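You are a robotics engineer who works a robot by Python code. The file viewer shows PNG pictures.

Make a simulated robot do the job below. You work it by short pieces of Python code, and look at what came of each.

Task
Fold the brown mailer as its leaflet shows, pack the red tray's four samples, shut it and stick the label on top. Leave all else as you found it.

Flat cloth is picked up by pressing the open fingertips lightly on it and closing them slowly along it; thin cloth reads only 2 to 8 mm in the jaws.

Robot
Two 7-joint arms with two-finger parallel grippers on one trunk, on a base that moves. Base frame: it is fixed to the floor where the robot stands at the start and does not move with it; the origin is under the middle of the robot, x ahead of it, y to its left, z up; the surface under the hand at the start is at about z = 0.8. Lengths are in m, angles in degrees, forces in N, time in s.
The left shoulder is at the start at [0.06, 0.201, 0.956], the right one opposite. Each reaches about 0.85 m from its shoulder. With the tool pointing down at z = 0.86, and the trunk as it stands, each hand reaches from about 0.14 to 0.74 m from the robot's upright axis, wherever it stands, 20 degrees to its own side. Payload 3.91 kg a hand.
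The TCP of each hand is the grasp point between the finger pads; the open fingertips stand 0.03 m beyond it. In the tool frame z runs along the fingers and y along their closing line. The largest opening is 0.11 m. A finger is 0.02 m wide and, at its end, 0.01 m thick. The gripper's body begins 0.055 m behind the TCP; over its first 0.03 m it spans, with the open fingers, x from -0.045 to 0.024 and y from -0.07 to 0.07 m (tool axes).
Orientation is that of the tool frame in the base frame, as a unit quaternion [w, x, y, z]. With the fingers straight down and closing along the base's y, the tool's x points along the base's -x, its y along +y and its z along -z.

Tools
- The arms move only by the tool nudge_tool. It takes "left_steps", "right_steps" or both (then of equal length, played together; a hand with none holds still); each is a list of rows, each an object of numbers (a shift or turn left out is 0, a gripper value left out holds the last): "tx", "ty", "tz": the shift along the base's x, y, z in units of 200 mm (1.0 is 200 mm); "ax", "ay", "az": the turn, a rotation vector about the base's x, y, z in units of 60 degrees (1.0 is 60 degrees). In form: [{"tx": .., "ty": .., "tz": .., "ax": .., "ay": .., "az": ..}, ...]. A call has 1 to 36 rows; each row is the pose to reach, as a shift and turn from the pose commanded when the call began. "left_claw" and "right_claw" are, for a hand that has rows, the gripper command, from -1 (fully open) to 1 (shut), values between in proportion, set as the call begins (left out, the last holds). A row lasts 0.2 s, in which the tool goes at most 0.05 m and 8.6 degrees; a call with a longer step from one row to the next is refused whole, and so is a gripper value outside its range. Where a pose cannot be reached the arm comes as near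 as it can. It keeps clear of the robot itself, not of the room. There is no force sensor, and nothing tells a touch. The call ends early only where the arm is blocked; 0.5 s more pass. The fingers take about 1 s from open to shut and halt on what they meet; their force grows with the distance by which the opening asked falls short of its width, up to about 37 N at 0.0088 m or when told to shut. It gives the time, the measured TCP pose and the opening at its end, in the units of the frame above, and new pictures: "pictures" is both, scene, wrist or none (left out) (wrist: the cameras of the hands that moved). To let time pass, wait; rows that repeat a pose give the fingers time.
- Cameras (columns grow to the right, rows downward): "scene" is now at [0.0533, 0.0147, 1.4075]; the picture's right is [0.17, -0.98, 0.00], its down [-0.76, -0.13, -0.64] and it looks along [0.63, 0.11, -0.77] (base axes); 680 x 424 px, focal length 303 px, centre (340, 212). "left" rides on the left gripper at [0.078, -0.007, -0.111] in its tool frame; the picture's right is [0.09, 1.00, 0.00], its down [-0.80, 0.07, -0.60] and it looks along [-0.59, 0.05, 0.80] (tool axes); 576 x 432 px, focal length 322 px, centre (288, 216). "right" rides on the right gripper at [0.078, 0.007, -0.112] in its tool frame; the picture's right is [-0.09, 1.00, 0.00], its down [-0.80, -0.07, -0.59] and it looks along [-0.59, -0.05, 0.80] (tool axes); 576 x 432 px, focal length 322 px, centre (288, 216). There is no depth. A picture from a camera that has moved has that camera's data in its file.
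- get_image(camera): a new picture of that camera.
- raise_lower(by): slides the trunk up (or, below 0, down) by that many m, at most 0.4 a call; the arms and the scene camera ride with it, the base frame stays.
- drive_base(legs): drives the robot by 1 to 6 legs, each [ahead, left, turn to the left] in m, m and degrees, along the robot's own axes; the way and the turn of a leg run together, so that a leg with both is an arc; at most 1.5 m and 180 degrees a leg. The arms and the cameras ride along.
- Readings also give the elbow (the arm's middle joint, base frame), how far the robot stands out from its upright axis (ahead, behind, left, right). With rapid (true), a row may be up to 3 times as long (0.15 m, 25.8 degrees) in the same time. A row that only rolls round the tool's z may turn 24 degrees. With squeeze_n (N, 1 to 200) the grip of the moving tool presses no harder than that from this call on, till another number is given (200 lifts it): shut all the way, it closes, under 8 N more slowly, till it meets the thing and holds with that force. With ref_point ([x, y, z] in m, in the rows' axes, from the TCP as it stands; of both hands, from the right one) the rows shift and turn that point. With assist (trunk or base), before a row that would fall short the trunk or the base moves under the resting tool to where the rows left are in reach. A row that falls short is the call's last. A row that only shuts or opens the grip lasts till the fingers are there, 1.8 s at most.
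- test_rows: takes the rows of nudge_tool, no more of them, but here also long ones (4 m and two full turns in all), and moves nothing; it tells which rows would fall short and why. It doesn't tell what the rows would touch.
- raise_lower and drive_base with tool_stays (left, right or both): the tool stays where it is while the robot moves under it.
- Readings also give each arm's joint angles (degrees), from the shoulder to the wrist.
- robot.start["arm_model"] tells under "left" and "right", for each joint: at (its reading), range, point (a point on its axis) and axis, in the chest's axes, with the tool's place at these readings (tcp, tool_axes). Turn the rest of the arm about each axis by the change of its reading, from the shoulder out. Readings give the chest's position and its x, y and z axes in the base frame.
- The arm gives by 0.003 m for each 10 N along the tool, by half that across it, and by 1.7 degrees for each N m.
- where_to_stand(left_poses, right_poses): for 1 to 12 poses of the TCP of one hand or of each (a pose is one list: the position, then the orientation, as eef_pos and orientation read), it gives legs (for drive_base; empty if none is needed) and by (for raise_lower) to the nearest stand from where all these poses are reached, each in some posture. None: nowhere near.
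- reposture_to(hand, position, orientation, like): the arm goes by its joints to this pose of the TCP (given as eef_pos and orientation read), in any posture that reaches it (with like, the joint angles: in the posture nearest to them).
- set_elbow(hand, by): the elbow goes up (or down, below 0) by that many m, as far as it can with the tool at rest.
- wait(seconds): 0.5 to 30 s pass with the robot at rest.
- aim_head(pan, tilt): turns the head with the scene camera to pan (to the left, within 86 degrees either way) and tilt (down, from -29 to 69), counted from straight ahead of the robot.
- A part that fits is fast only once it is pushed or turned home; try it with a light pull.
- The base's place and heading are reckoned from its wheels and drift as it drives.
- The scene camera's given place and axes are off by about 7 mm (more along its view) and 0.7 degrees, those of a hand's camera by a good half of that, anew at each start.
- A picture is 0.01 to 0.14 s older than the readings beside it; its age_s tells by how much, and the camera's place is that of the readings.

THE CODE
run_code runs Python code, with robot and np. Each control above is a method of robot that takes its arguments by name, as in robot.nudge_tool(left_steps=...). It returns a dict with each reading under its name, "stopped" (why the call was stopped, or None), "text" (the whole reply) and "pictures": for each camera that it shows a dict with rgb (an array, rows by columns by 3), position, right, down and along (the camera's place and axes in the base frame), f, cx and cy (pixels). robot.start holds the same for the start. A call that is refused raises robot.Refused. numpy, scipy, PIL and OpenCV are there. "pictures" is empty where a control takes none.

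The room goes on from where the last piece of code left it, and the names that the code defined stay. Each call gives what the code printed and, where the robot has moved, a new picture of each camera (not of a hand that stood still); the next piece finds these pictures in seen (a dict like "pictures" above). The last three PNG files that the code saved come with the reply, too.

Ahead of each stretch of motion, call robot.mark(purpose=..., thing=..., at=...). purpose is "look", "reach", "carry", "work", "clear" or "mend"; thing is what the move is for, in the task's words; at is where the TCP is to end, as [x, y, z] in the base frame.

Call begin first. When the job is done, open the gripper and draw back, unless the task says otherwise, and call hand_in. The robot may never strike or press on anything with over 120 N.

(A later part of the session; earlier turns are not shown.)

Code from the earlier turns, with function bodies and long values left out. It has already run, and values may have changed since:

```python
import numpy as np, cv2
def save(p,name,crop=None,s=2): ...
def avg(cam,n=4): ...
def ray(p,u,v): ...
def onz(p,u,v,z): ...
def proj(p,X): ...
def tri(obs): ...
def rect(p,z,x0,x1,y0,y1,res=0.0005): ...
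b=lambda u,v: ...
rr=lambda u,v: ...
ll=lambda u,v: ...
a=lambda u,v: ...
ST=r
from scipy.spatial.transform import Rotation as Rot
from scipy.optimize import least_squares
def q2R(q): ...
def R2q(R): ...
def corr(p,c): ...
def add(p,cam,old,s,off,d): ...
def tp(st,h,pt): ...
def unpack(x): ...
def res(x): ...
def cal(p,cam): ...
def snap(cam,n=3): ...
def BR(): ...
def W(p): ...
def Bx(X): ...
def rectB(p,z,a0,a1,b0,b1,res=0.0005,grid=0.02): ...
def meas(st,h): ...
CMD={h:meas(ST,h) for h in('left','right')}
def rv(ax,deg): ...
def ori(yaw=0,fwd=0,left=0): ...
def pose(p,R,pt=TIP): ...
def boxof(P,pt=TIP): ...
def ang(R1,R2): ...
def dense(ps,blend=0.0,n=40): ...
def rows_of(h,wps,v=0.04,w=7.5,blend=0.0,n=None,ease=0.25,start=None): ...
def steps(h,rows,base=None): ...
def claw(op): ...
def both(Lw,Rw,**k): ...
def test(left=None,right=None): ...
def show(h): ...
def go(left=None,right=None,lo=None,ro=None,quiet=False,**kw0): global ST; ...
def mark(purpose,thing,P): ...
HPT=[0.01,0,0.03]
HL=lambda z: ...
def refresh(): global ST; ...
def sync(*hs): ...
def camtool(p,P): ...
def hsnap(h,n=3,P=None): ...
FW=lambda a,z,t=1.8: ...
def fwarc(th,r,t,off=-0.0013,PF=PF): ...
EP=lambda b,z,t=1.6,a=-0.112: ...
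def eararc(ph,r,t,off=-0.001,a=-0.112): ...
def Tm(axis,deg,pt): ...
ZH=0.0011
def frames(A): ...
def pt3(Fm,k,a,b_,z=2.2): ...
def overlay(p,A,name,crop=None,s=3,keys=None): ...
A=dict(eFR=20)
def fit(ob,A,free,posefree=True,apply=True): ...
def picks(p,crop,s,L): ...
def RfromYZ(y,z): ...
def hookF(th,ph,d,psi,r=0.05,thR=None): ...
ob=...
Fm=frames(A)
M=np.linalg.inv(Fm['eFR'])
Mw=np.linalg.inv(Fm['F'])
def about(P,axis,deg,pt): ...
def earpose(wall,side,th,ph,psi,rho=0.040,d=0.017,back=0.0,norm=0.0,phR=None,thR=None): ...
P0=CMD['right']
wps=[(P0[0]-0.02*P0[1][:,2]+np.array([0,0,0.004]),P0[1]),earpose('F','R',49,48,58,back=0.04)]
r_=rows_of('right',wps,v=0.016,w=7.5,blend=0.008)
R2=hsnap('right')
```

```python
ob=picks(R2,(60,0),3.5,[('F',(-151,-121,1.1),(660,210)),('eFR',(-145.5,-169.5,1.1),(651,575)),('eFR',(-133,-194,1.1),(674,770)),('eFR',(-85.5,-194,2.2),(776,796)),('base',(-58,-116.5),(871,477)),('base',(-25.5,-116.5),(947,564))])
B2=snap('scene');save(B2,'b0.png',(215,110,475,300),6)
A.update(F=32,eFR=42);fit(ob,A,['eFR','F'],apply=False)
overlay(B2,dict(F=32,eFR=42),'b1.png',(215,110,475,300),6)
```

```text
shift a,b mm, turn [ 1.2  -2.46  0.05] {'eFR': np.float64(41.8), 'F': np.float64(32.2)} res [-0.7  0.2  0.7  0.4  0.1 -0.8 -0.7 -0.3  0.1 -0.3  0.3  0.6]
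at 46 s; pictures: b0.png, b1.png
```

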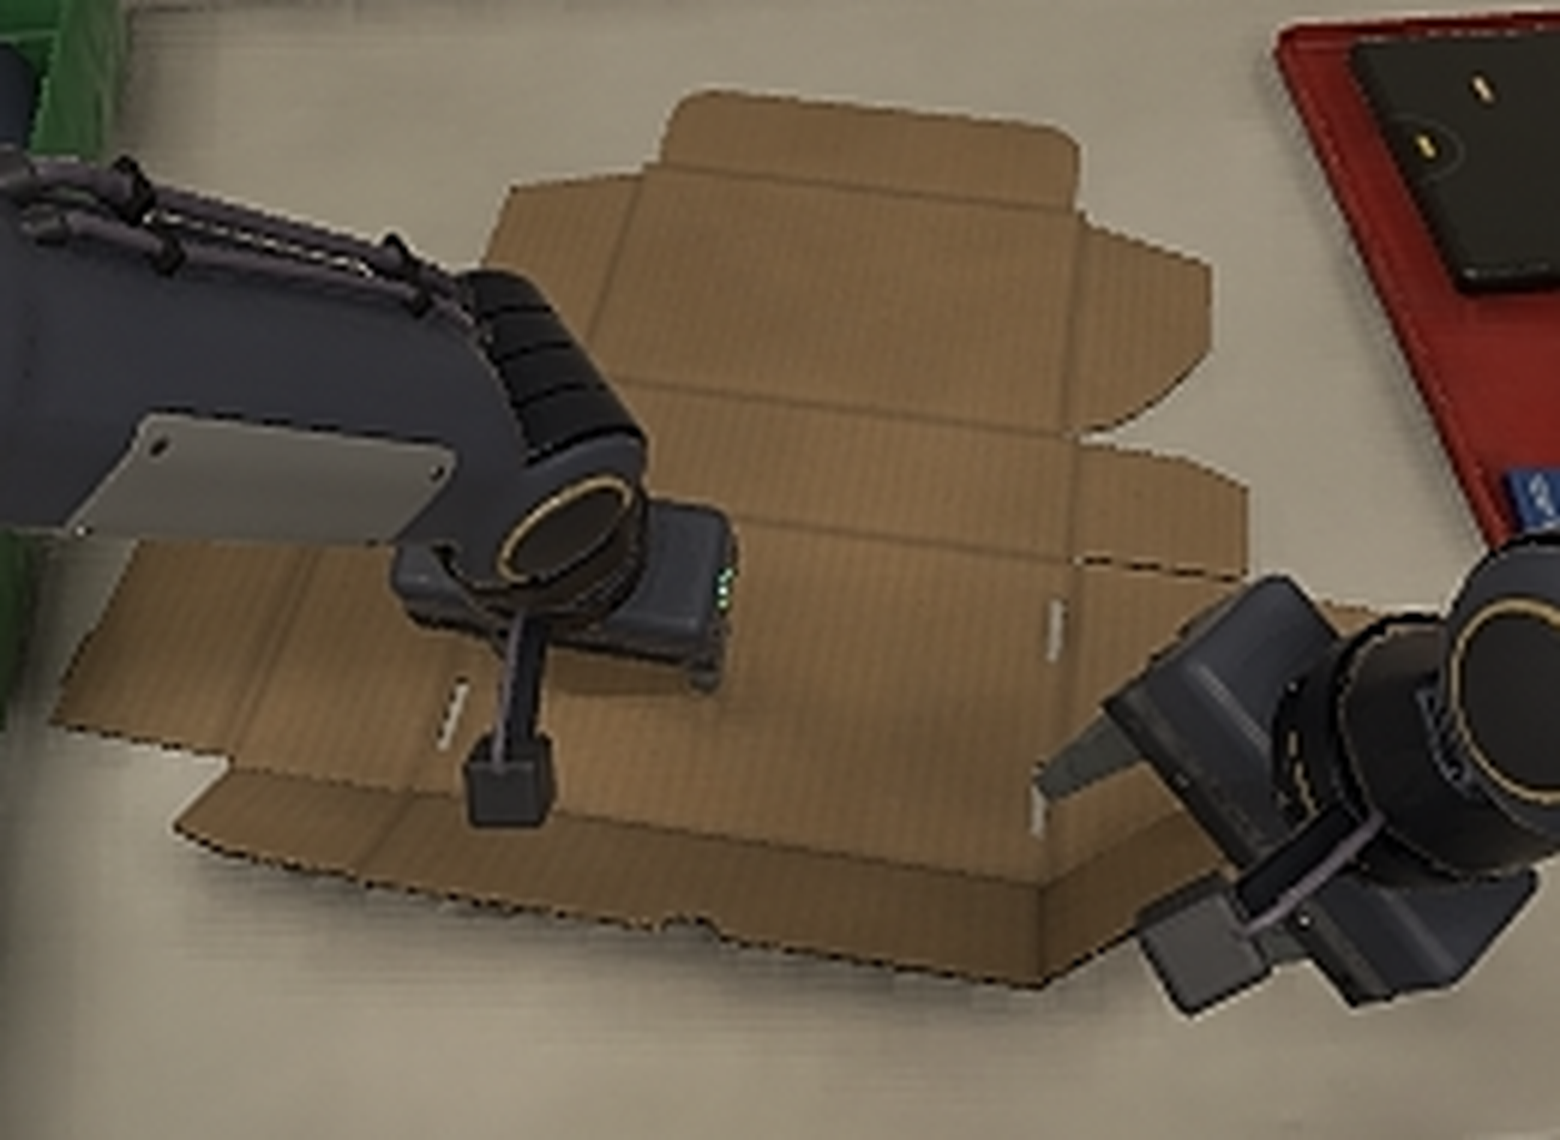

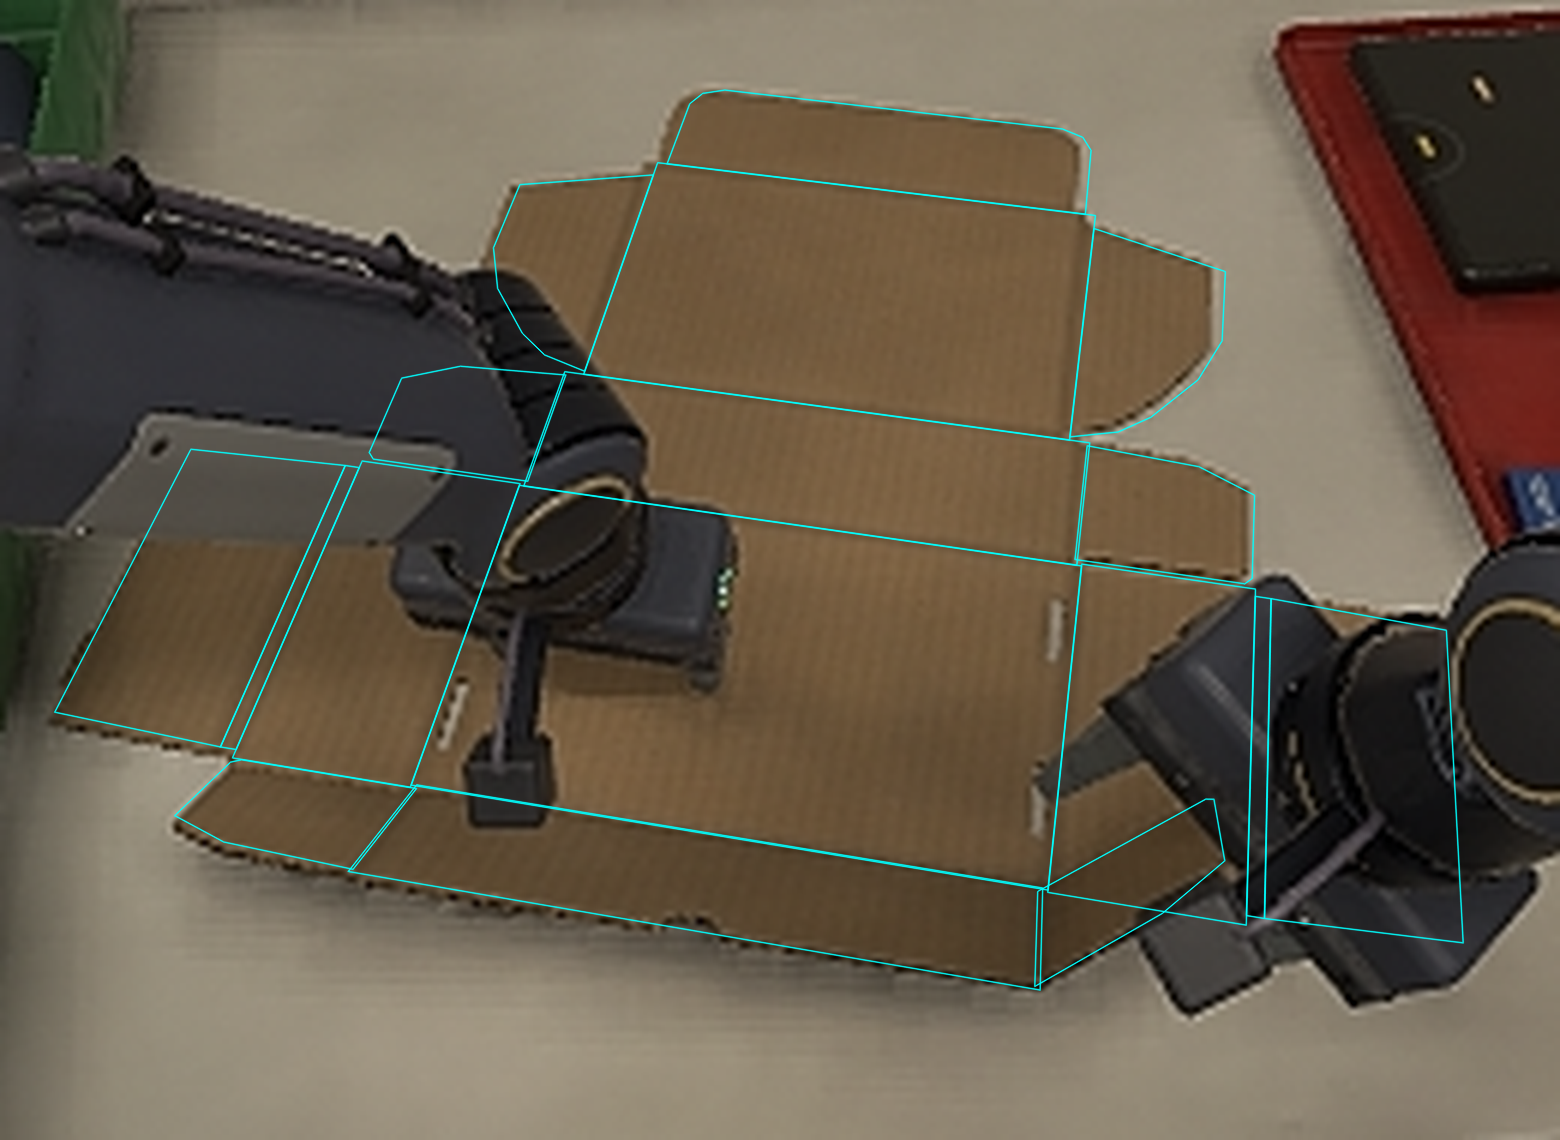

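```python
obS=picks(B2,(215,110),6,[('IL',(-72.6,273),(50,718)),('fR',(277,-177),(1211,267)),('fL',(277,177),(513,187)),('eBR',(133,-194),(1248,489)),('base',(41.7,-116.5),(1056,630)),('base',(-41.7,116.5),(452,715)),('eFL',(-133,194),(175,825)),('F',(-151,-121),(1042,985))])
fit(obS,A,['F'],apply=False)
fit(ob+ob+obS,A,['eFR','F'])
HL=lambda z,a=0.022:pose([a,0.06,z],ori(0,20),HPT)
PSI=55
pin=lambda th,ph,**k:earpose('F','R',th,ph,PSI,rho=0.045,d=0.018,**k)
Rw=[pin(33,42,back=0.03),pin(33,42)]
Lw=[pose([-0.014,0.059,0.008],ori(0,20),HPT),HL(0.008),HL(-0.007)]
l,r_=both(Lw,Rw,v=0.016,blend=0.004)
path=[pin(th,ph) for th,ph in[(40,41),(50,37),(60,30),(70,21),(80,10),(88,1),(95,-1),(105,-1),(112,0),(118,0)]]
r2=rows_of('right',path,v=0.02,w=7,start=r_[-1]);print(len(r_),len(r2))
test(l,r_);test(l+[l[-1]]*len(r2),r_+r2)
```

```text
shift a,b mm, turn [-0.21  0.83  0.82] {'F': np.float64(31.8)} res [ 0.1  0.3  0.7 -0.  -0.7 -0.1 -0.   0.1 -0.2 -0.2  0.1 -0.3 -0.2 -0.3  0.2  0.3]
shift a,b mm, turn [-0.11 -1.17  0.67] {'eFR': np.float64(41.3), 'F': np.float64(32.1)} res [-1.1  0.6  0.4  0.7  0.  -0.6 -0.3 -0.7  0.7 -1.   1.2 -0.3 -1.1  0.6  0.4  0.7  0.  -0.6 -0.3 -0.7  0.7 -1.   1.2 -0.3  0.9  0.2  1.6  0.1  0.2 -0.1  0.9
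  0.3  0.7 -0.   0.9 -0.4  0.6 -0.6  1.1  0.3]
5 17
every row is in reach
every row is in reach
at 46 s; pictures: scene
```

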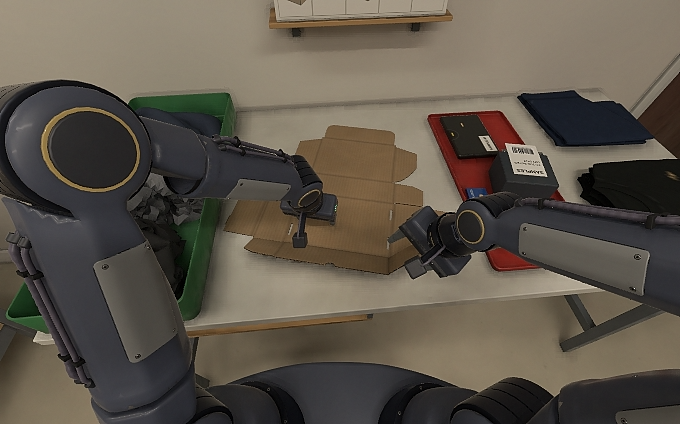

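```python
l=[HL(0.002,-0.0145),HL(0.009,-0.012),HL(0.012,0.002),HL(0.011,0.017),HL(0.006,0.022),HL(-0.002,0.022),HL(-0.007,0.022)]
r_=rows_of('right',Rw,n=7,blend=0.006)
mark("reach","brown mailer: front wall, by its right ear",r_[-1])
go(l,r_,ro=0.035)
go(right=[CMD['right']],ro=0.0,squeeze_n=25)
R2=hsnap('right');overlay(R2,A,'r0.png',(60,0,520,270),3.5,keys=['F','eFR','base','eFL'])
```

```text
['right hand out of reach, approached as far as the arm can: row 6 (row 6: joint 7 at its end (1 is at the shoulder); short by 0.009 m and 0.0 degrees)', "left joints allow a turn about the tool's z of: [230.0, -210.0]", "right joints allow a turn about the tool's z of: [10.0, -360.0]"]
t 51.1 rows 7
left tip [31.3 57.1  5.6] err mm [-0.1 -2.9  9.2] rot err [ 0.  -0.4  0.2] open 0.0698 j [-22.9, 39.5, -2.2, 100.8, -40.7, 32.5, 41.8] elbow [-260.  170.  431.]
right tip [-118.5 -139.2   52.7] err mm [-8.3 -6.  17. ] rot err [-0.1  0.3 -0.2] open 0.0352 j [115.8, -0.4, 126.7, 148.9, -124.6, 3.2, 173.7] elbow [-368. -383.  474.]
["right joints allow a turn about the tool's z of: [30.0, -360.0]"]
t 52.8 rows 1
left tip [31.3 57.3  5.6] err mm [-0.1 -2.7  9.2] rot err [ 0.1 -0.5  0.1] open 0.0698 j [-22.9, 39.5, -2.3, 100.9, -40.8, 32.4, 41.8] elbow [-260.  170.  431.]
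right tip [-118.5 -139.9   52.7] err mm [-8.4 -6.7 17. ] rot err [-0.1  0.2 -0.3] open 0.0018 j [115.3, -0.1, 126.3, 149.0, -120.6, 3.5, 169.7] elbow [-369. -384.  474.]
at 53 s; pictures: scene, right, left, r0.png
```

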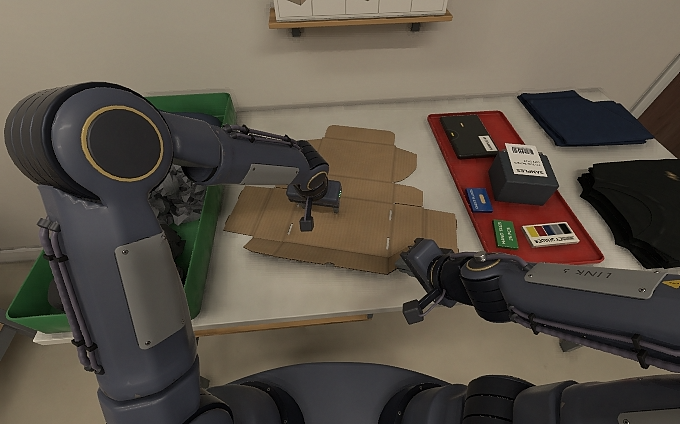

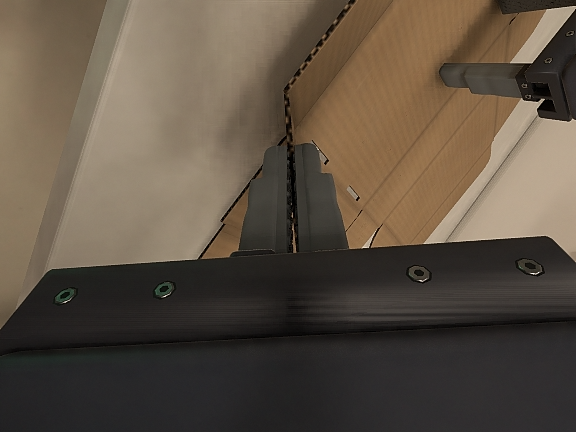

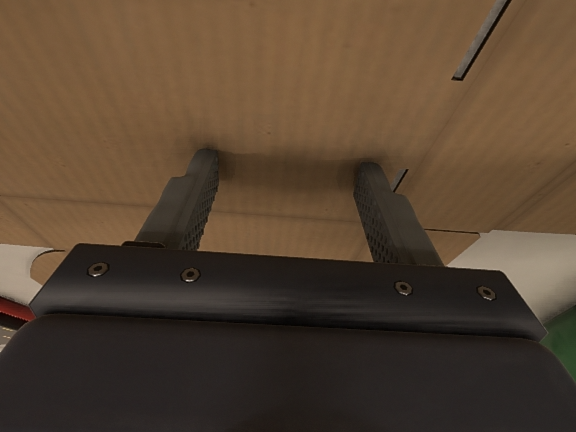

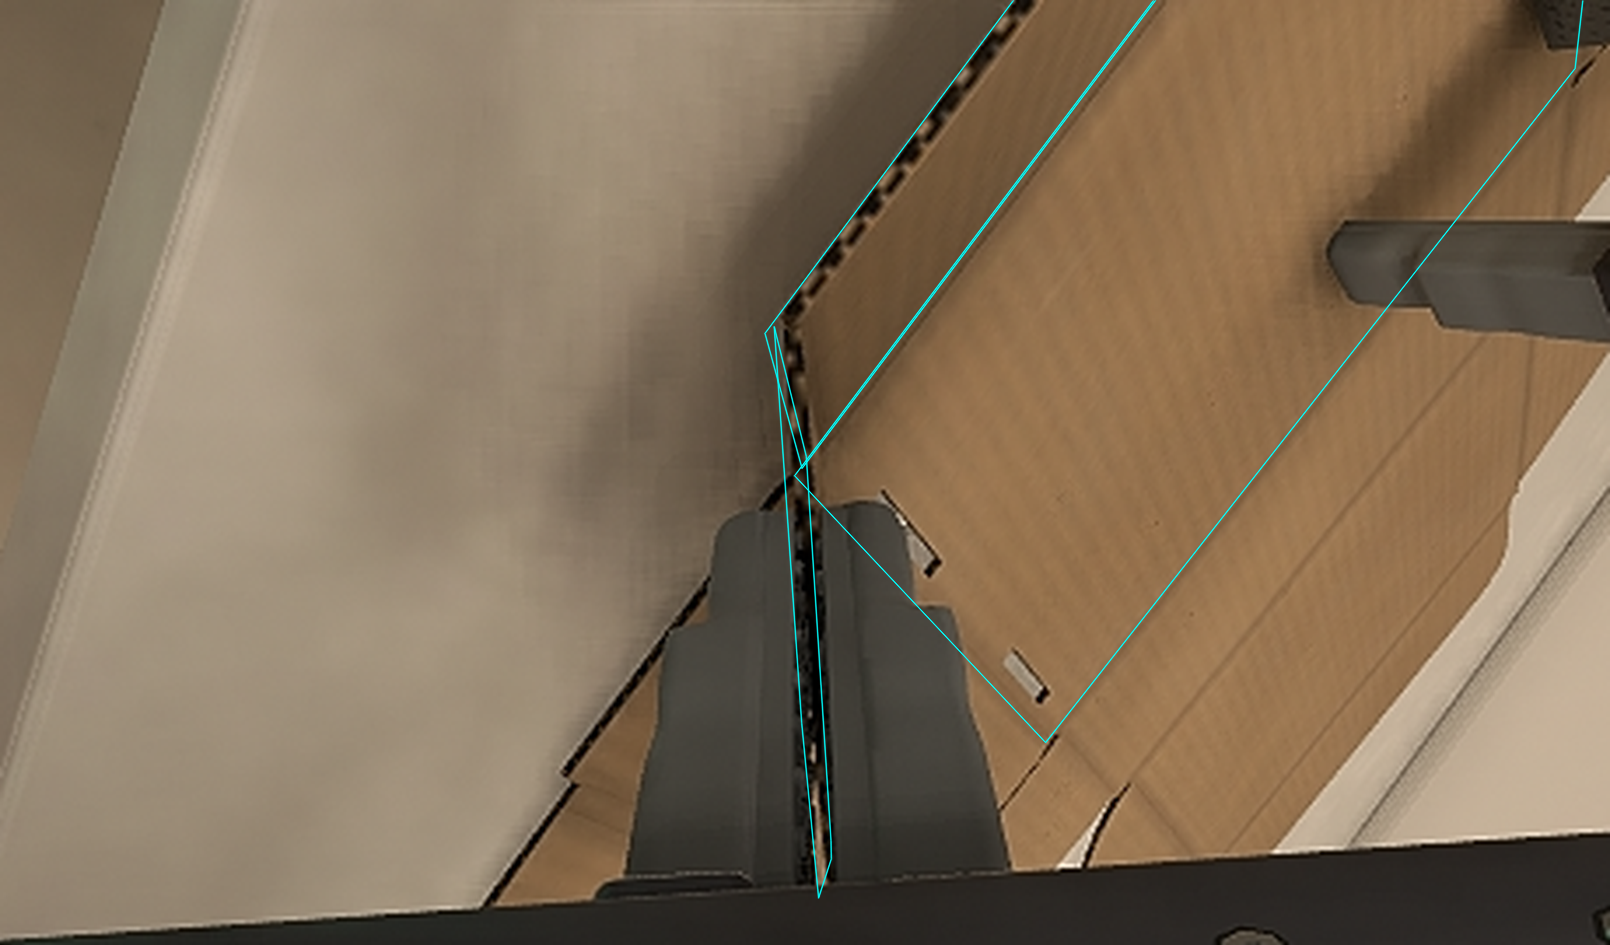

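```python
import re
_go=go
def go(left=None,right=None,lo=None,ro=None,quiet=False,**kw0):
    global ST
    n=max(len(left or []),len(right or []));ok=True
    if left: left=list(left)+[left[-1]]*(n-len(left))
    if right: right=list(right)+[right[-1]]*(n-len(right))
    for i in range(0,n,36):
        kw=dict(kw0)
        for h,rw,op in(('left',left,lo),('right',right,ro)):
            if rw:
                kw[h+'_steps']=steps(h,rw[i:i+36])
                if op is not None: kw[h+'_claw']=claw(op)
        ST=robot.nudge_tool(**kw)
        m=re.search(r'(left|right) hand out of reach.*?row (\d+)',ST['text'])
        for h,rw in(('left',left),('right',right)):
            if rw:
                CMD[h]=rw[i:i+36][int(m.group(2))-1 if m else -1]
                if (m and m.group(1)==h) or ST['stopped']: CMD[h]=meas(ST,h)
        if m or ST['stopped']: ok=False;print('SHORT/STOPPED',ST['stopped']);break
    extra=[l for l in ST['text'].split('\n') if not l.startswith(('time','left_','right_','trunk t','robot x','stands','chest','head','left joints allow','right joints allow'))]
    if extra: print(extra)
    if not quiet:
        print('t',ST['time'],'rows',n)
        for h in('left','right'): show(h)
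    if not ok: raise RuntimeError('move fell short')
CMD['left']=l[5];sync('right')
M=np.linalg.inv(frames(dict(F=33,eFR=42))['eFR']);p,R=boxof(CMD['right']);print('tip in ear frame',(M@np.r_[p,1])*1000,(M[:3,:3]@R).round(2))
pin2=lambda th,ph,**k:earpose('F','R',th,ph,PSI,rho=0.045,d=0.018,back=0.019,**k)
path=[pin2(th,ph) for th,ph in[(40,41),(50,37),(60,30),(70,21),(80,10)]]
r2=rows_of('right',path,v=0.02,w=7);test(right=r2)
print(ST['right_joint angles'],ST['right_elbow'],ST['chest position'])
```

```text
tip in ear frame [-140.2583 -149.2867    3.781  1000.    ] [[-0.57  0.01  0.82]
 [ 0.82 -0.    0.57]
 [ 0.01  1.   -0.  ]]
right hand would fall short: row 7, 8, 9, 10 (row 7: joint 2, 7 at its end (1 is at the shoulder); short by 0.006 m and 9.0 degrees; another posture of the arm reaches the last pose; with assist the robot looks for a place from which the rows are in reach)
[115.3, -0.1, 126.3, 149.0, -120.6, 3.5, 169.7] [0.0478, 0.0144, 1.2741] [0.153, 0.3177, 0.9568]
at 53 s; pictures: scene
```

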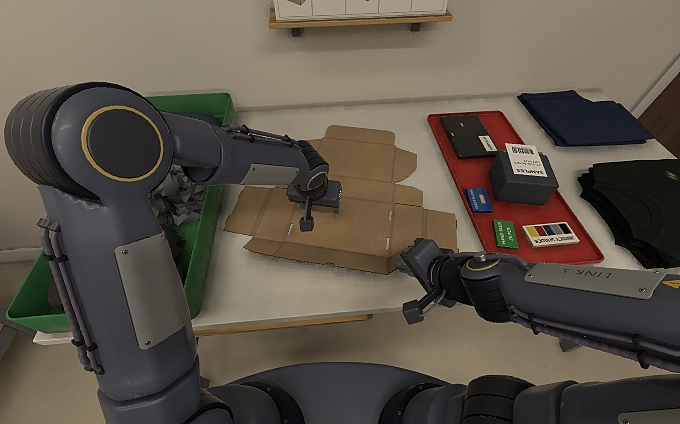

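```python
AM=robot.start['arm_model']
def chestT(st=None):
    st=st or ST;T=np.eye(4);T[:3,:3]=np.array(st['chest axes']).T;T[:3,3]=st['chest position'];return T
def FK(h,q,full=False):
    m=AM[h];T=chestT();pts=[]
    for i in range(7):
        pts.append((T@np.r_[m['point'][i],1])[:3]);T=T@Tm(m['axis'][i],q[i]-m['at'][i],m['point'][i])
    P=((T@np.r_[m['tcp'],1])[:3],T[:3,:3]@np.array(m['tool_axes']).T)
    return (P,pts) if full else P
def IK(h,P,q0,w3=0.0005,j3=0):
    q0=np.array(q0,float)
    def f(q):
        p,R=FK(h,q);return np.r_[(p-P[0])*10,Rot.from_matrix(R@P[1].T).as_rotvec()*2,(q[2]-j3)*w3,(q-q0)*1e-5]
    s=least_squares(f,q0);return s.x,np.linalg.norm(s.fun[:3])/10
q=ST['right_joint angles'];P=FK('right',q);print(P[0]-meas(ST,'right')[0],ang(P[1],meas(ST,'right')[1]))
PSI=38
pin=lambda th,ph,**k:earpose('F','R',th,ph,PSI,rho=0.042,d=0.018,**k)
for nm,T_ in dict(same=meas(ST,'right'),back2=(CMD['right'][0]-0.02*CMD['right'][1][:,2],CMD['right'][1]),pre=pin(33,42,back=0.06),pin=pin(33,42),p60=pin(60,30),p90=pin(90,0),p116=pin(116,0)).items():
    q2,e=IK('right',T_,[-15,5,0,135,-5,20,55]);print(nm,q2.round(1),round(e,4))
    if nm in('same','back2','pre'):
        print(np.array([(np.linalg.inv(frames(dict(F=33,eFR=42))['eFR'])@np.r_[boxof(FK('right',np.array(q)+(q2-q)*t))[0],1])[:3]*1000 for t in np.linspace(0,1,6)]).round())
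```

```text
[-0.0035  0.0006  0.    ] 0.1073052568467691
same [ -11.1    0.8    0.   148.4 -121.9    3.6  171.1] 0.0
[[-143. -150.    1.]
 [-143. -150.    3.]
 [-142. -150.    4.]
 [-142. -150.    4.]
 [-141. -149.    4.]
 [-140. -149.    4.]]
back2 [-11.5  -5.7   0.  148.8 -37.9   5.3  87.3] 0.0
[[-143. -150.    1.]
 [-142. -150.   -5.]
 [-143. -154.   -8.]
 [-145. -159.   -7.]
 [-150. -162.   -2.]
 [-157. -161.    4.]]
pre [  7.9  -3.5  -0.  136.7  30.9  33.3   3.2] 0.0
[[-143. -150.    1.]
 [-119. -187.  -20.]
 [-115. -208.  -52.]
 [-128. -205.  -70.]
 [-146. -189.  -54.]
 [-158. -185.    1.]]
pin [  3.6  10.    0.  137.9  48.7  20.2 -12.9] 0.0
p60 [  9.7  18.    0.  123.1  34.8  43.6  20.3] 0.0
p90 [ 16.   21.4   0.  122.1  45.9  48.   47.1] 0.0
p116 [ 15.5  33.   -0.  105.3  35.   65.9  77. ] 0.0
at 53 s; pictures: none, as the robot has not moved
```

```python
T_=(CMD['right'][0]-0.024*CMD['right'][1][:,2],CMD['right'][1])
q2,e=IK('right',T_,[-15,5,0,135,-5,20,55]);print(q2)
mark("mend","brown mailer: front wall, by its right ear",T_)
go(left=[HL(-0.007)],right=[CMD['right']],ro=0.05,squeeze_n=200)
ST=robot.reposture_to(hand='right',position=[float(x) for x in T_[0]],orientation=[float(x) for x in R2q(T_[1])],like=[float(x) for x in q2])
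print(ST['text']);CMD['right']=T_;show('right')
r_=rows_of('right',[pin(33,42,back=0.04),pin(33,42)],v=0.016,w=6,blend=0.01)
path=[pin(th,ph) for th,ph in[(40,41),(50,37),(60,30),(70,21),(80,10),(88,1),(95,-1),(105,-1),(111,0),(116,0)]]
r2=rows_of('right',path,v=0.02,w=7,start=r_[-1]);test(right=r_+r2)
```

```text
[-11.5961  -7.029    0.0208 148.8743 -31.226    6.3965  80.6422]
t 53.9 rows 1
left tip [31.1 57.3  5.4] err mm [-0.3 -2.7  9. ] rot err [ 0.1 -0.6  0.1] open 0.0699 j [-23.0, 39.6, -2.4, 101.0, -41.1, 32.1, 42.0] elbow [-259.  167.  429.]
right tip [-120.2 -139.7   51.3] err mm [-1.6  0.2 -1.4] rot err [-0.2 -0.   0.1] open 0.05 j [115.2, -0.2, 126.3, 148.9, -119.3, 3.4, 168.4] elbow [-367. -386.  475.]
time: 58.3
left_eef_pos: [0.6287, 0.1098, 0.8336]
left_orientation: [0.169, 0.329, 0.927, -0.059]
left_opening: 0.0699
left_joint angles: [-23.0, 39.6, -2.5, 101.0, -41.1, 32.0, 42.0]
left_elbow: [0.4817, 0.3719, 1.2287]
right_eef_pos: [0.3621, 0.044, 0.8948]
right_orientation: [0.263, 0.568, 0.749, 0.218]
right_opening: 0.05
right_joint angles: [-8.2, -7.8, 3.1, 149.2, -23.9, 6.2, 73.0]
right_elbow: [0.0094, 0.0303, 1.2709]
trunk travel left (down, up): [-0.4, 0.19]
robot x, y, heading: [0.1538, 0.3151, -29.9]
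stands out: [0.543, 0.287, 0.293, 0.387]
chest position: [0.1529, 0.3176, 0.9558]
chest axes: [[0.869, -0.4948, -0.0001], [0.4948, 0.869, 0.0003], [-0.0001, -0.0003, 1.0]]
head pan, tilt: [0.0, 52.1]
right tip [-130.  -149.5   71.8] err mm [-0.1  0.6  0.6] rot err [ 0.2 -0.3  0.2] open 0.05 j [-8.2, -7.8, 3.1, 149.2, -23.9, 6.2, 73.0] elbow [-409. -396.  471.]
every row is in reach
at 58 s; pictures: scene, right
```

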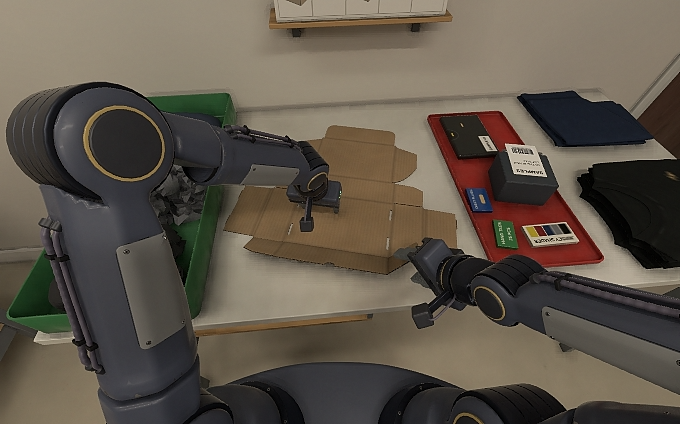

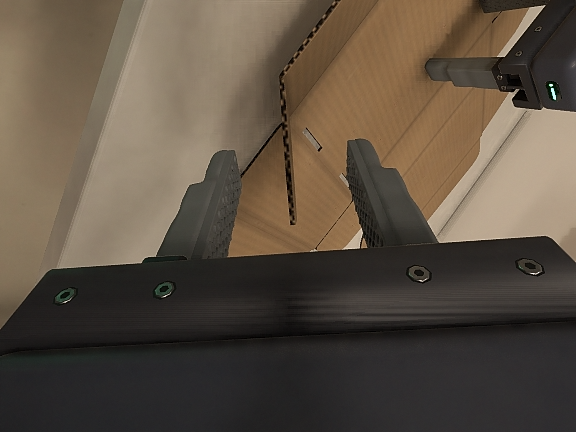

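```python
mark("reach","brown mailer: front wall, by its right ear",r_[-1])
go(right=r_,ro=0.03)
go(right=[CMD['right']],ro=0.0,squeeze_n=25)
R2=hsnap('right');overlay(R2,A,'r0.png',(60,0,520,270),3.5,keys=['F','eFR','base','eFL'])
test(right=r2)
```

```text
t 60.2 rows 7
left tip [31.3 57.3  5.5] err mm [-0.1 -2.7  9.1] rot err [ 0.1 -0.6  0.1] open 0.0699 j [-23.0, 39.5, -2.4, 101.0, -41.0, 32.1, 42.0] elbow [-259.  167.  429.]
right tip [-108.2 -133.9   33.6] err mm [-0.5 -0.8 -0.5] rot err [-0.1 -0.1  0.1] open 0.0301 j [-44.8, 15.1, -53.5, 138.2, 66.0, 30.7, -28.6] elbow [-315. -312.  483.]
t 61.8 rows 1
left tip [31.2 57.2  5.4] err mm [-0.2 -2.8  9. ] rot err [ 0.1 -0.6  0.1] open 0.0699 j [-23.1, 39.6, -2.4, 101.0, -41.0, 32.1, 42.0] elbow [-259.  167.  429.]
right tip [-108.5 -132.9   32.8] err mm [-0.9  0.3 -1.2] rot err [ 0.2 -0.  -0.1] open 0.0021 j [-44.6, 15.1, -53.3, 138.1, 66.2, 30.8, -28.7] elbow [-315. -312.  483.]
every row is in reach
at 62 s; pictures: scene, right, r0.png
```

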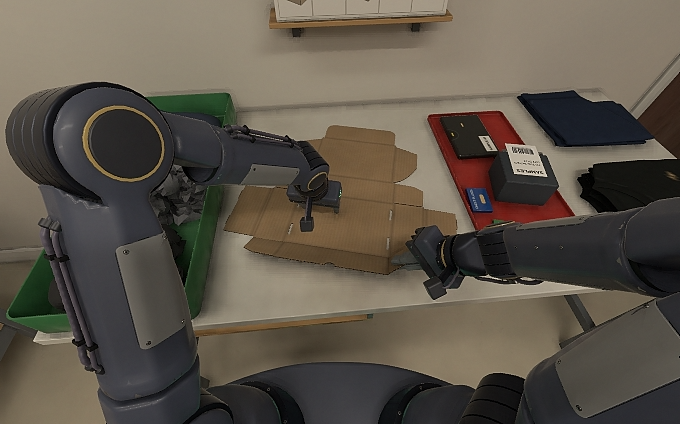

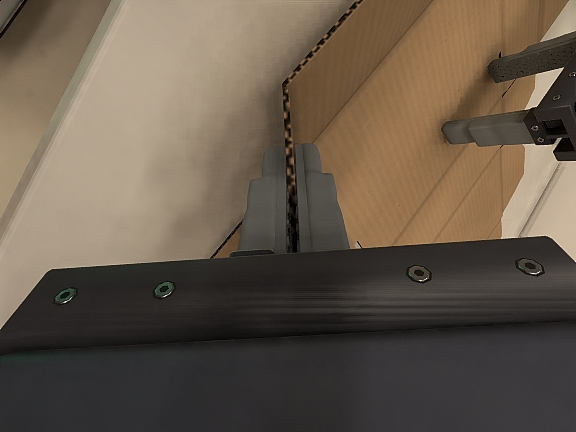

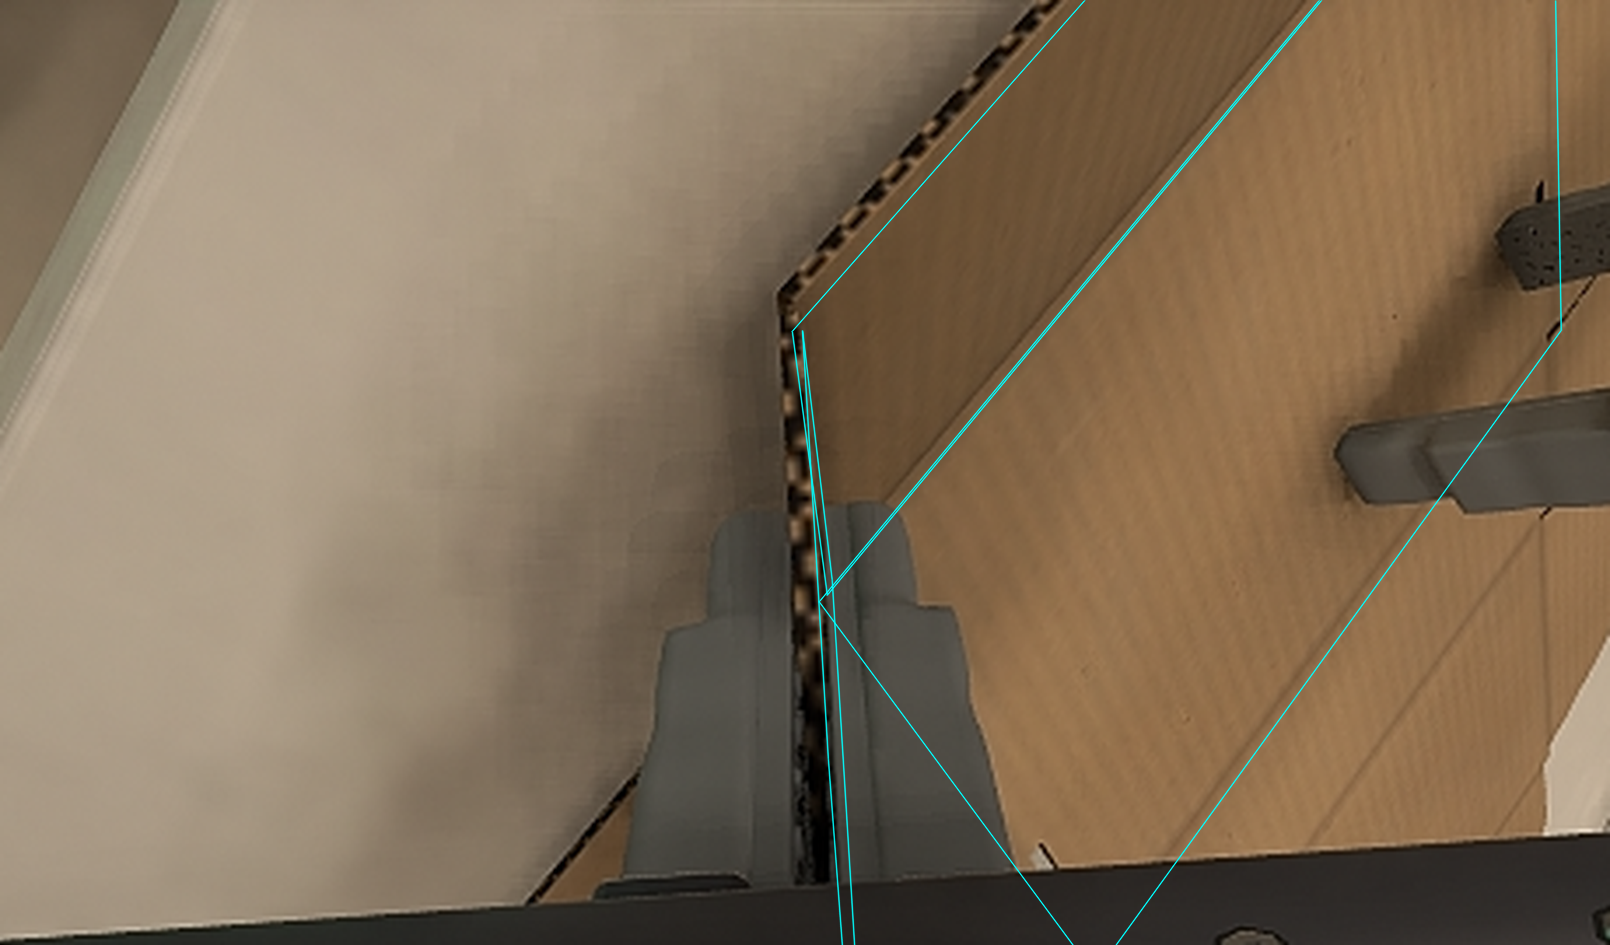

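```python
ob=picks(R2,(60,0),3.5,[('F',(-151,-121,1.1),(785,295)),('base',(58,118.5),(1551,335)),('base',(-25.5,118.5),(1539,199)),('base',(-25.5,-114.3),(1042,845))])
print([proj(R2,W(pt3(frames(A),'base',a,b_))) *3.5-[210,0] for a,b_ in[(-58,118.5),(-25.5,118.5),(25.5,118.5),(58,118.5),(-58,-114.3),(-25.5,-114.3),(25.5,-114.3),(-79,121)]])
def inpanel(P,k,A):
    M=np.linalg.inv(frames(A)[k]);p,R=boxof(P);return (M@np.r_[p,1])[:3]*1000,M[:3,:3]@R
for th in(27,29,31,33):
  for ph in(42,45):
    p,R=inpanel(meas(ST,'right'),'eFR',dict(F=th,eFR=ph));print(th,ph,p.round(1),R[:,1].round(3),(proj(R2,W(pt3(frames(dict(F=th)),'F',-151,-121,1.1)))*3.5-[210,0]).round())
```

```text
[array([1541.895 , -154.0576]), array([1545.3038,   -5.4641]), array([1549.6431,  183.6901]), array([1551.922,  283.03 ]), array([900.5664, 638.1253]), array([966.6167, 734.6077]), array([1047.8876,  853.3235]), array([1545.5204, -272.708 ])]
27 42 [-119.7 -139.5    3.4] [ 0.077 -0.     0.997] [740. 299.]
27 45 [-119.7 -139.6    2.3] [ 0.077 -0.053  0.996] [740. 299.]
29 42 [-120.2 -138.5    2.3] [ 0.051 -0.002  0.999] [757. 309.]
29 45 [-120.2 -138.6    1.3] [ 0.051 -0.054  0.997] [757. 309.]
31 42 [-120.7 -137.5    1.2] [ 0.025 -0.003  1.   ] [774. 320.]
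31 45 [-120.7 -137.5    0.3] [ 0.025 -0.055  0.998] [774. 320.]
33 42 [-121.1 -136.6    0.2] [-0.001 -0.003  1.   ] [792. 331.]
33 45 [-121.1 -136.5   -0.7] [-0.001 -0.055  0.998] [792. 331.]
at 62 s; pictures: none, as the robot has not moved
```

```python
mark("work","brown mailer: front wall",r2[-1])
go(right=r2)
R2=hsnap('right');A.update(F=116,eFR=0);overlay(R2,A,'r0.png',(60,0,520,270),3.5,keys=['F','eFR','base','eFL'])
B2=snap('scene');overlay(B2,A,'b1.png',(215,110,475,300),6)
```

```text
t 65.7 rows 17
left tip [32.3 57.5  5.9] err mm [ 0.9 -2.5  9.5] rot err [-0.1 -0.7  0.5] open 0.0699 j [-23.3, 39.5, -2.6, 100.9, -40.9, 32.2, 42.5] elbow [-262.  166.  430.]
right tip [ -59.8 -139.5   38.6] err mm [ 0.7 -1.7 -0.2] rot err [ 0.1 -0.  -0.4] open 0.0021 j [-23.4, 45.9, -55.0, 105.9, 60.7, 88.4, 56.2] elbow [-171. -224.  410.]
at 66 s; pictures: scene, right, r0.png, b1.png
```

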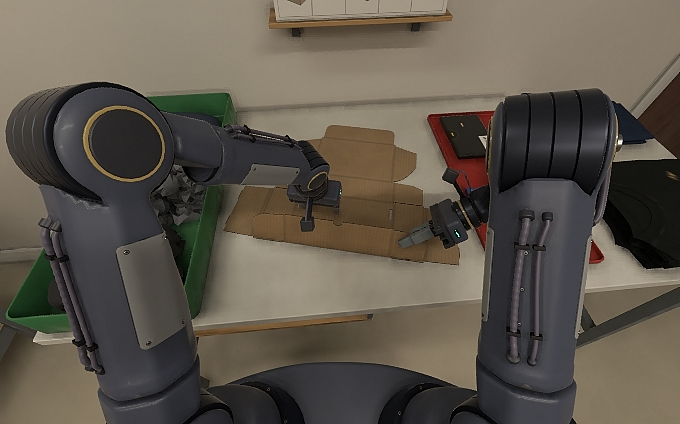

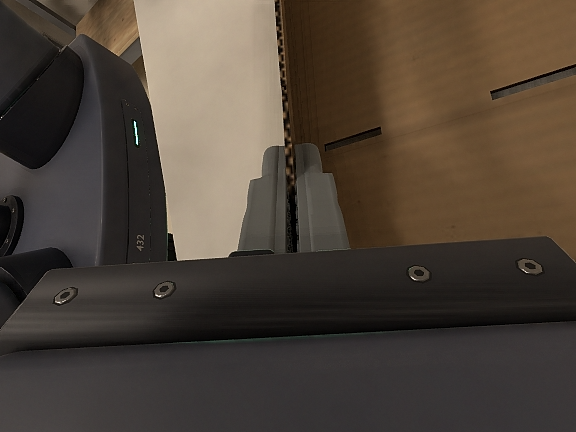

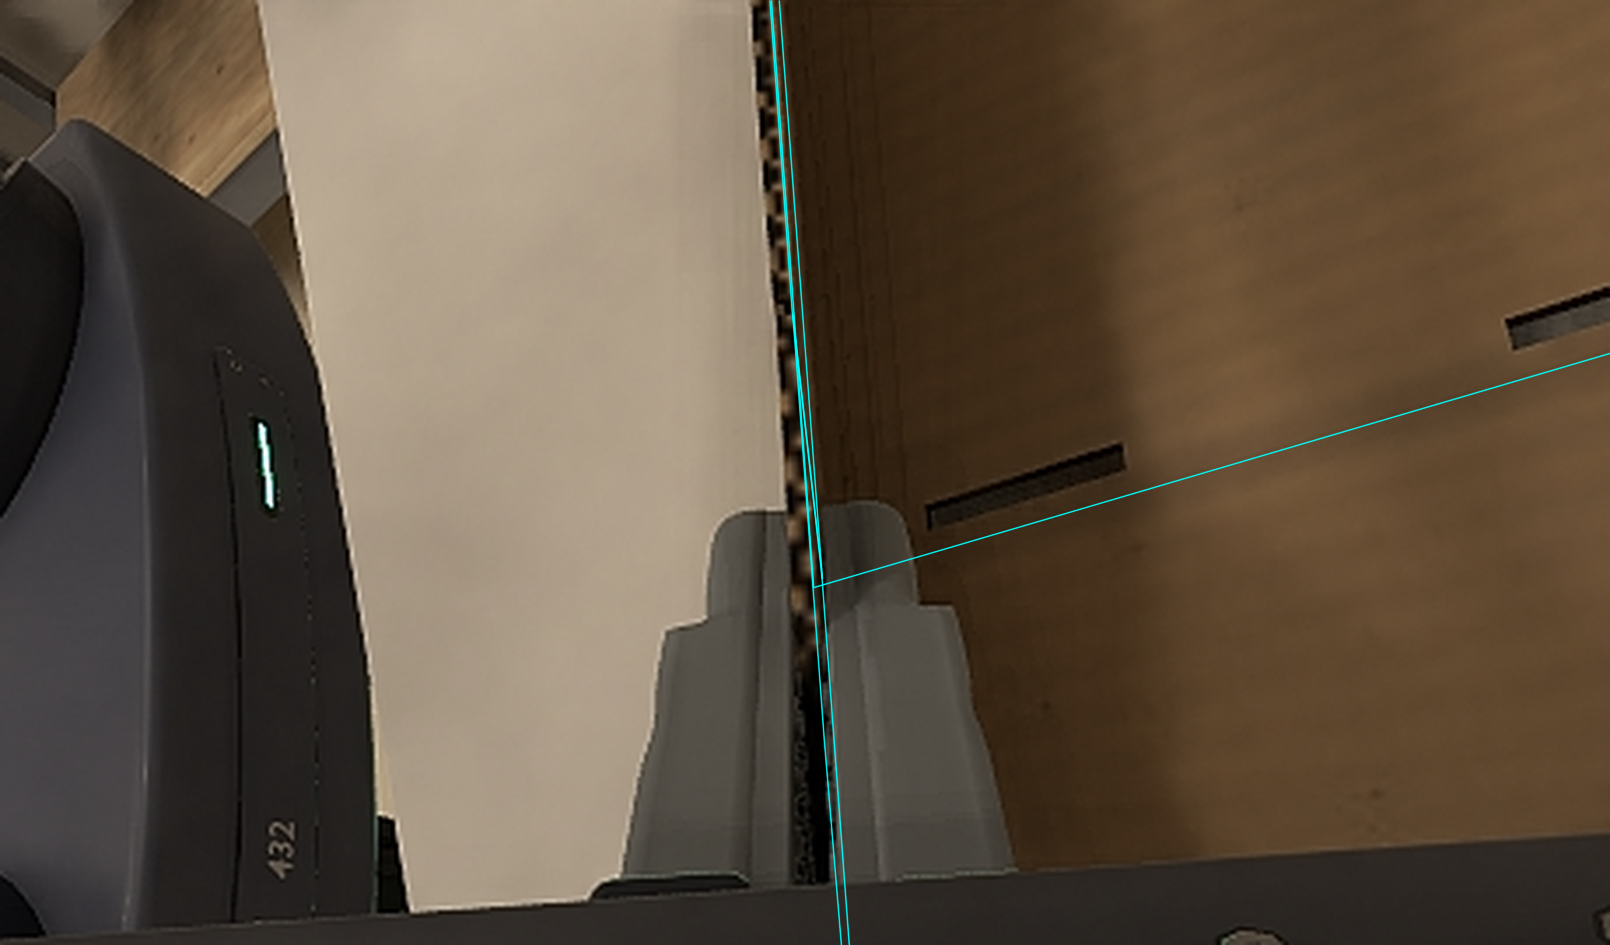

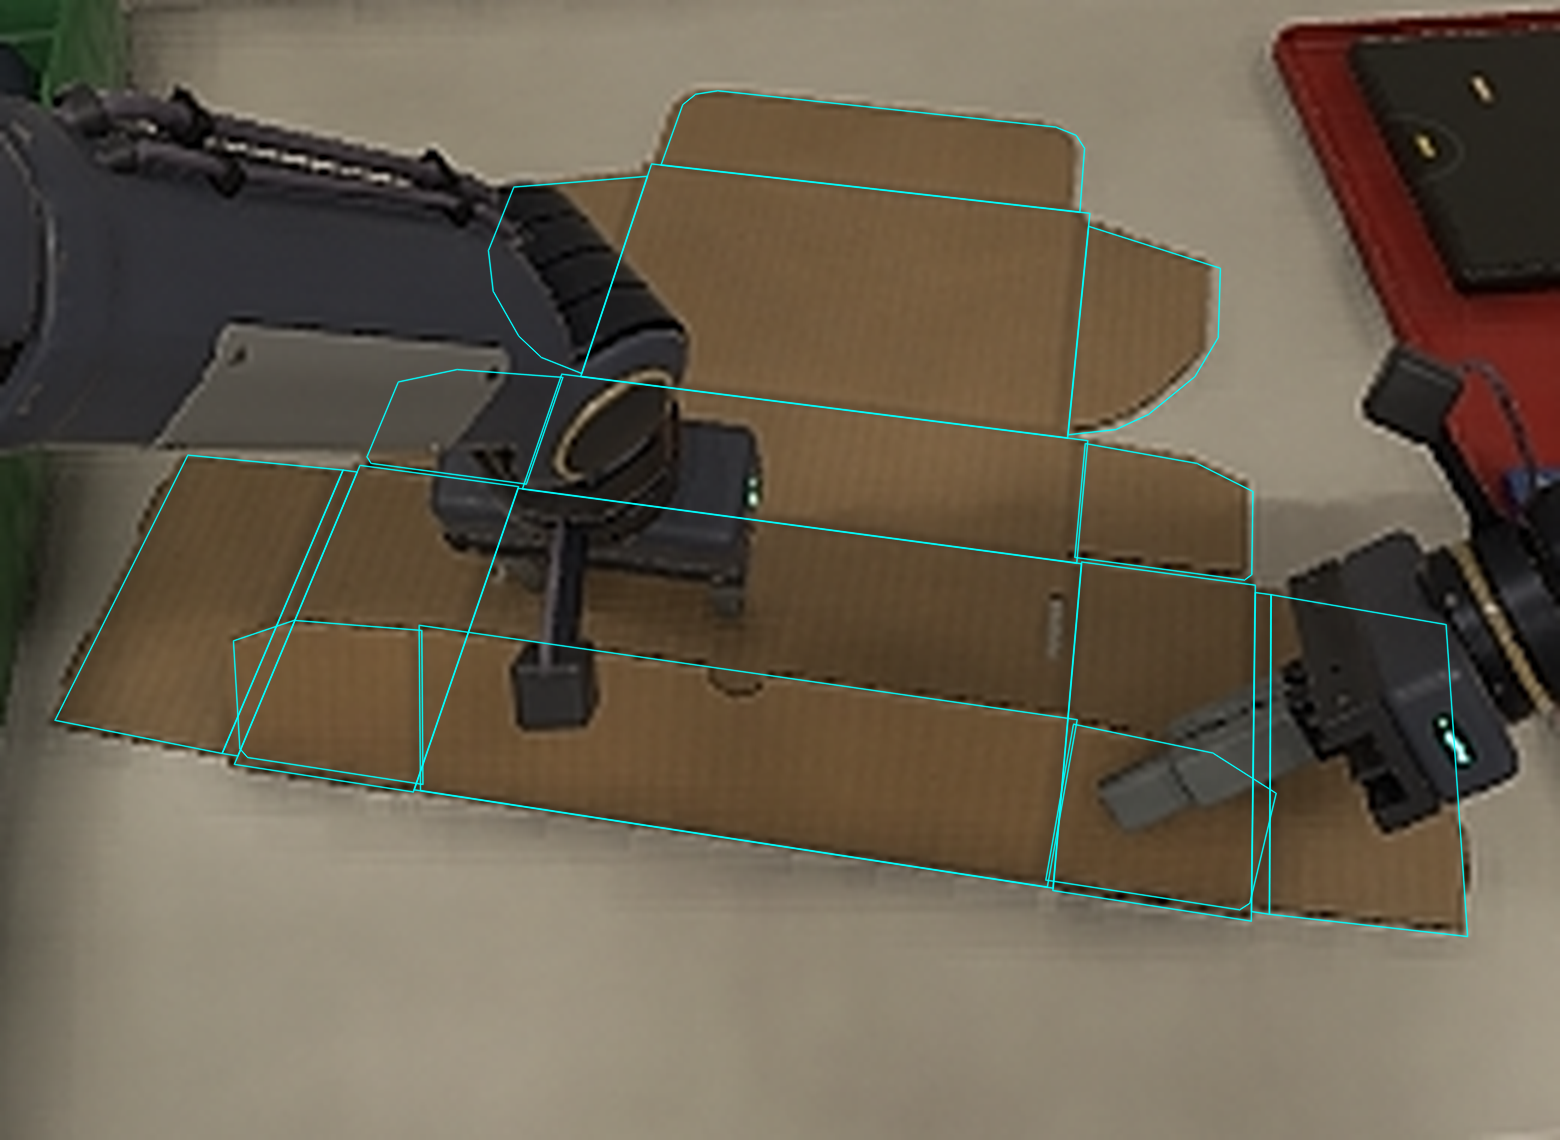

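```python
def loose(wall,side,th,ph,psi,w,rho,d,thR=None,phR=None):
    P=earpose(wall,side,th,ph,psi,rho=rho,d=d,norm=-0.0011,thR=thR,phR=phR);s=1 if side=='R' else -1
    return (P[0]+s*P[1][:,1]*w/2,P[1])
rows=[loose('F','R',116,0,38,0.018,0.042,0.018),loose('F','R',118,0,39,0.03,0.042,0.018,115),loose('F','R',123,0,42,0.03,0.042,0.017,113),loose('F','R',129,0,45,0.03,0.042,0.016,111),
 loose('F','R',135,0,48,0.03,0.042,0.015,109),loose('F','R',139,0,50,0.03,0.042,0.015,108),loose('F','R',140,0,50,0.03,0.042,0.015,108)]
print([round(min(Bx(P_[0]+P_[1]@np.array([x,y,-0.055]))[2] for x in(-.045,.024) for y in(-.075,.075)),3) for P_ in rows])
mark("work","brown mailer: front wall",rows[-1])
go(right=rows,ro=0.03,squeeze_n=200)
R2=hsnap('right');A.update(F=145,eFR=0);overlay(R2,A,'r0.png',(60,0,520,270),3.5,keys=['F','eFR','base','eFL'])
B2=snap('scene');overlay(B2,A,'b1.png',(215,110,475,300),6)
```

```text
[np.float64(0.018), np.float64(0.017), np.float64(0.023), np.float64(0.029), np.float64(0.034), np.float64(0.036), np.float64(0.036)]
t 67.4 rows 7
left tip [32.6 58.4  5.6] err mm [ 1.2 -1.6  9.2] rot err [-0.1 -0.9  0.6] open 0.0699 j [-23.3, 39.6, -2.8, 100.9, -41.1, 32.0, 42.7] elbow [-262.  167.  429.]
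right tip [ -35.8 -137.3   27.5] err mm [-2.5 -2.5  3.2] rot err [0.1 0.7 0.3] open 0.0311 j [-30.2, 47.1, -57.5, 101.3, 56.3, 81.1, 58.9] elbow [-185. -197.  413.]
at 67 s; pictures: scene, right, r0.png, b1.png
```

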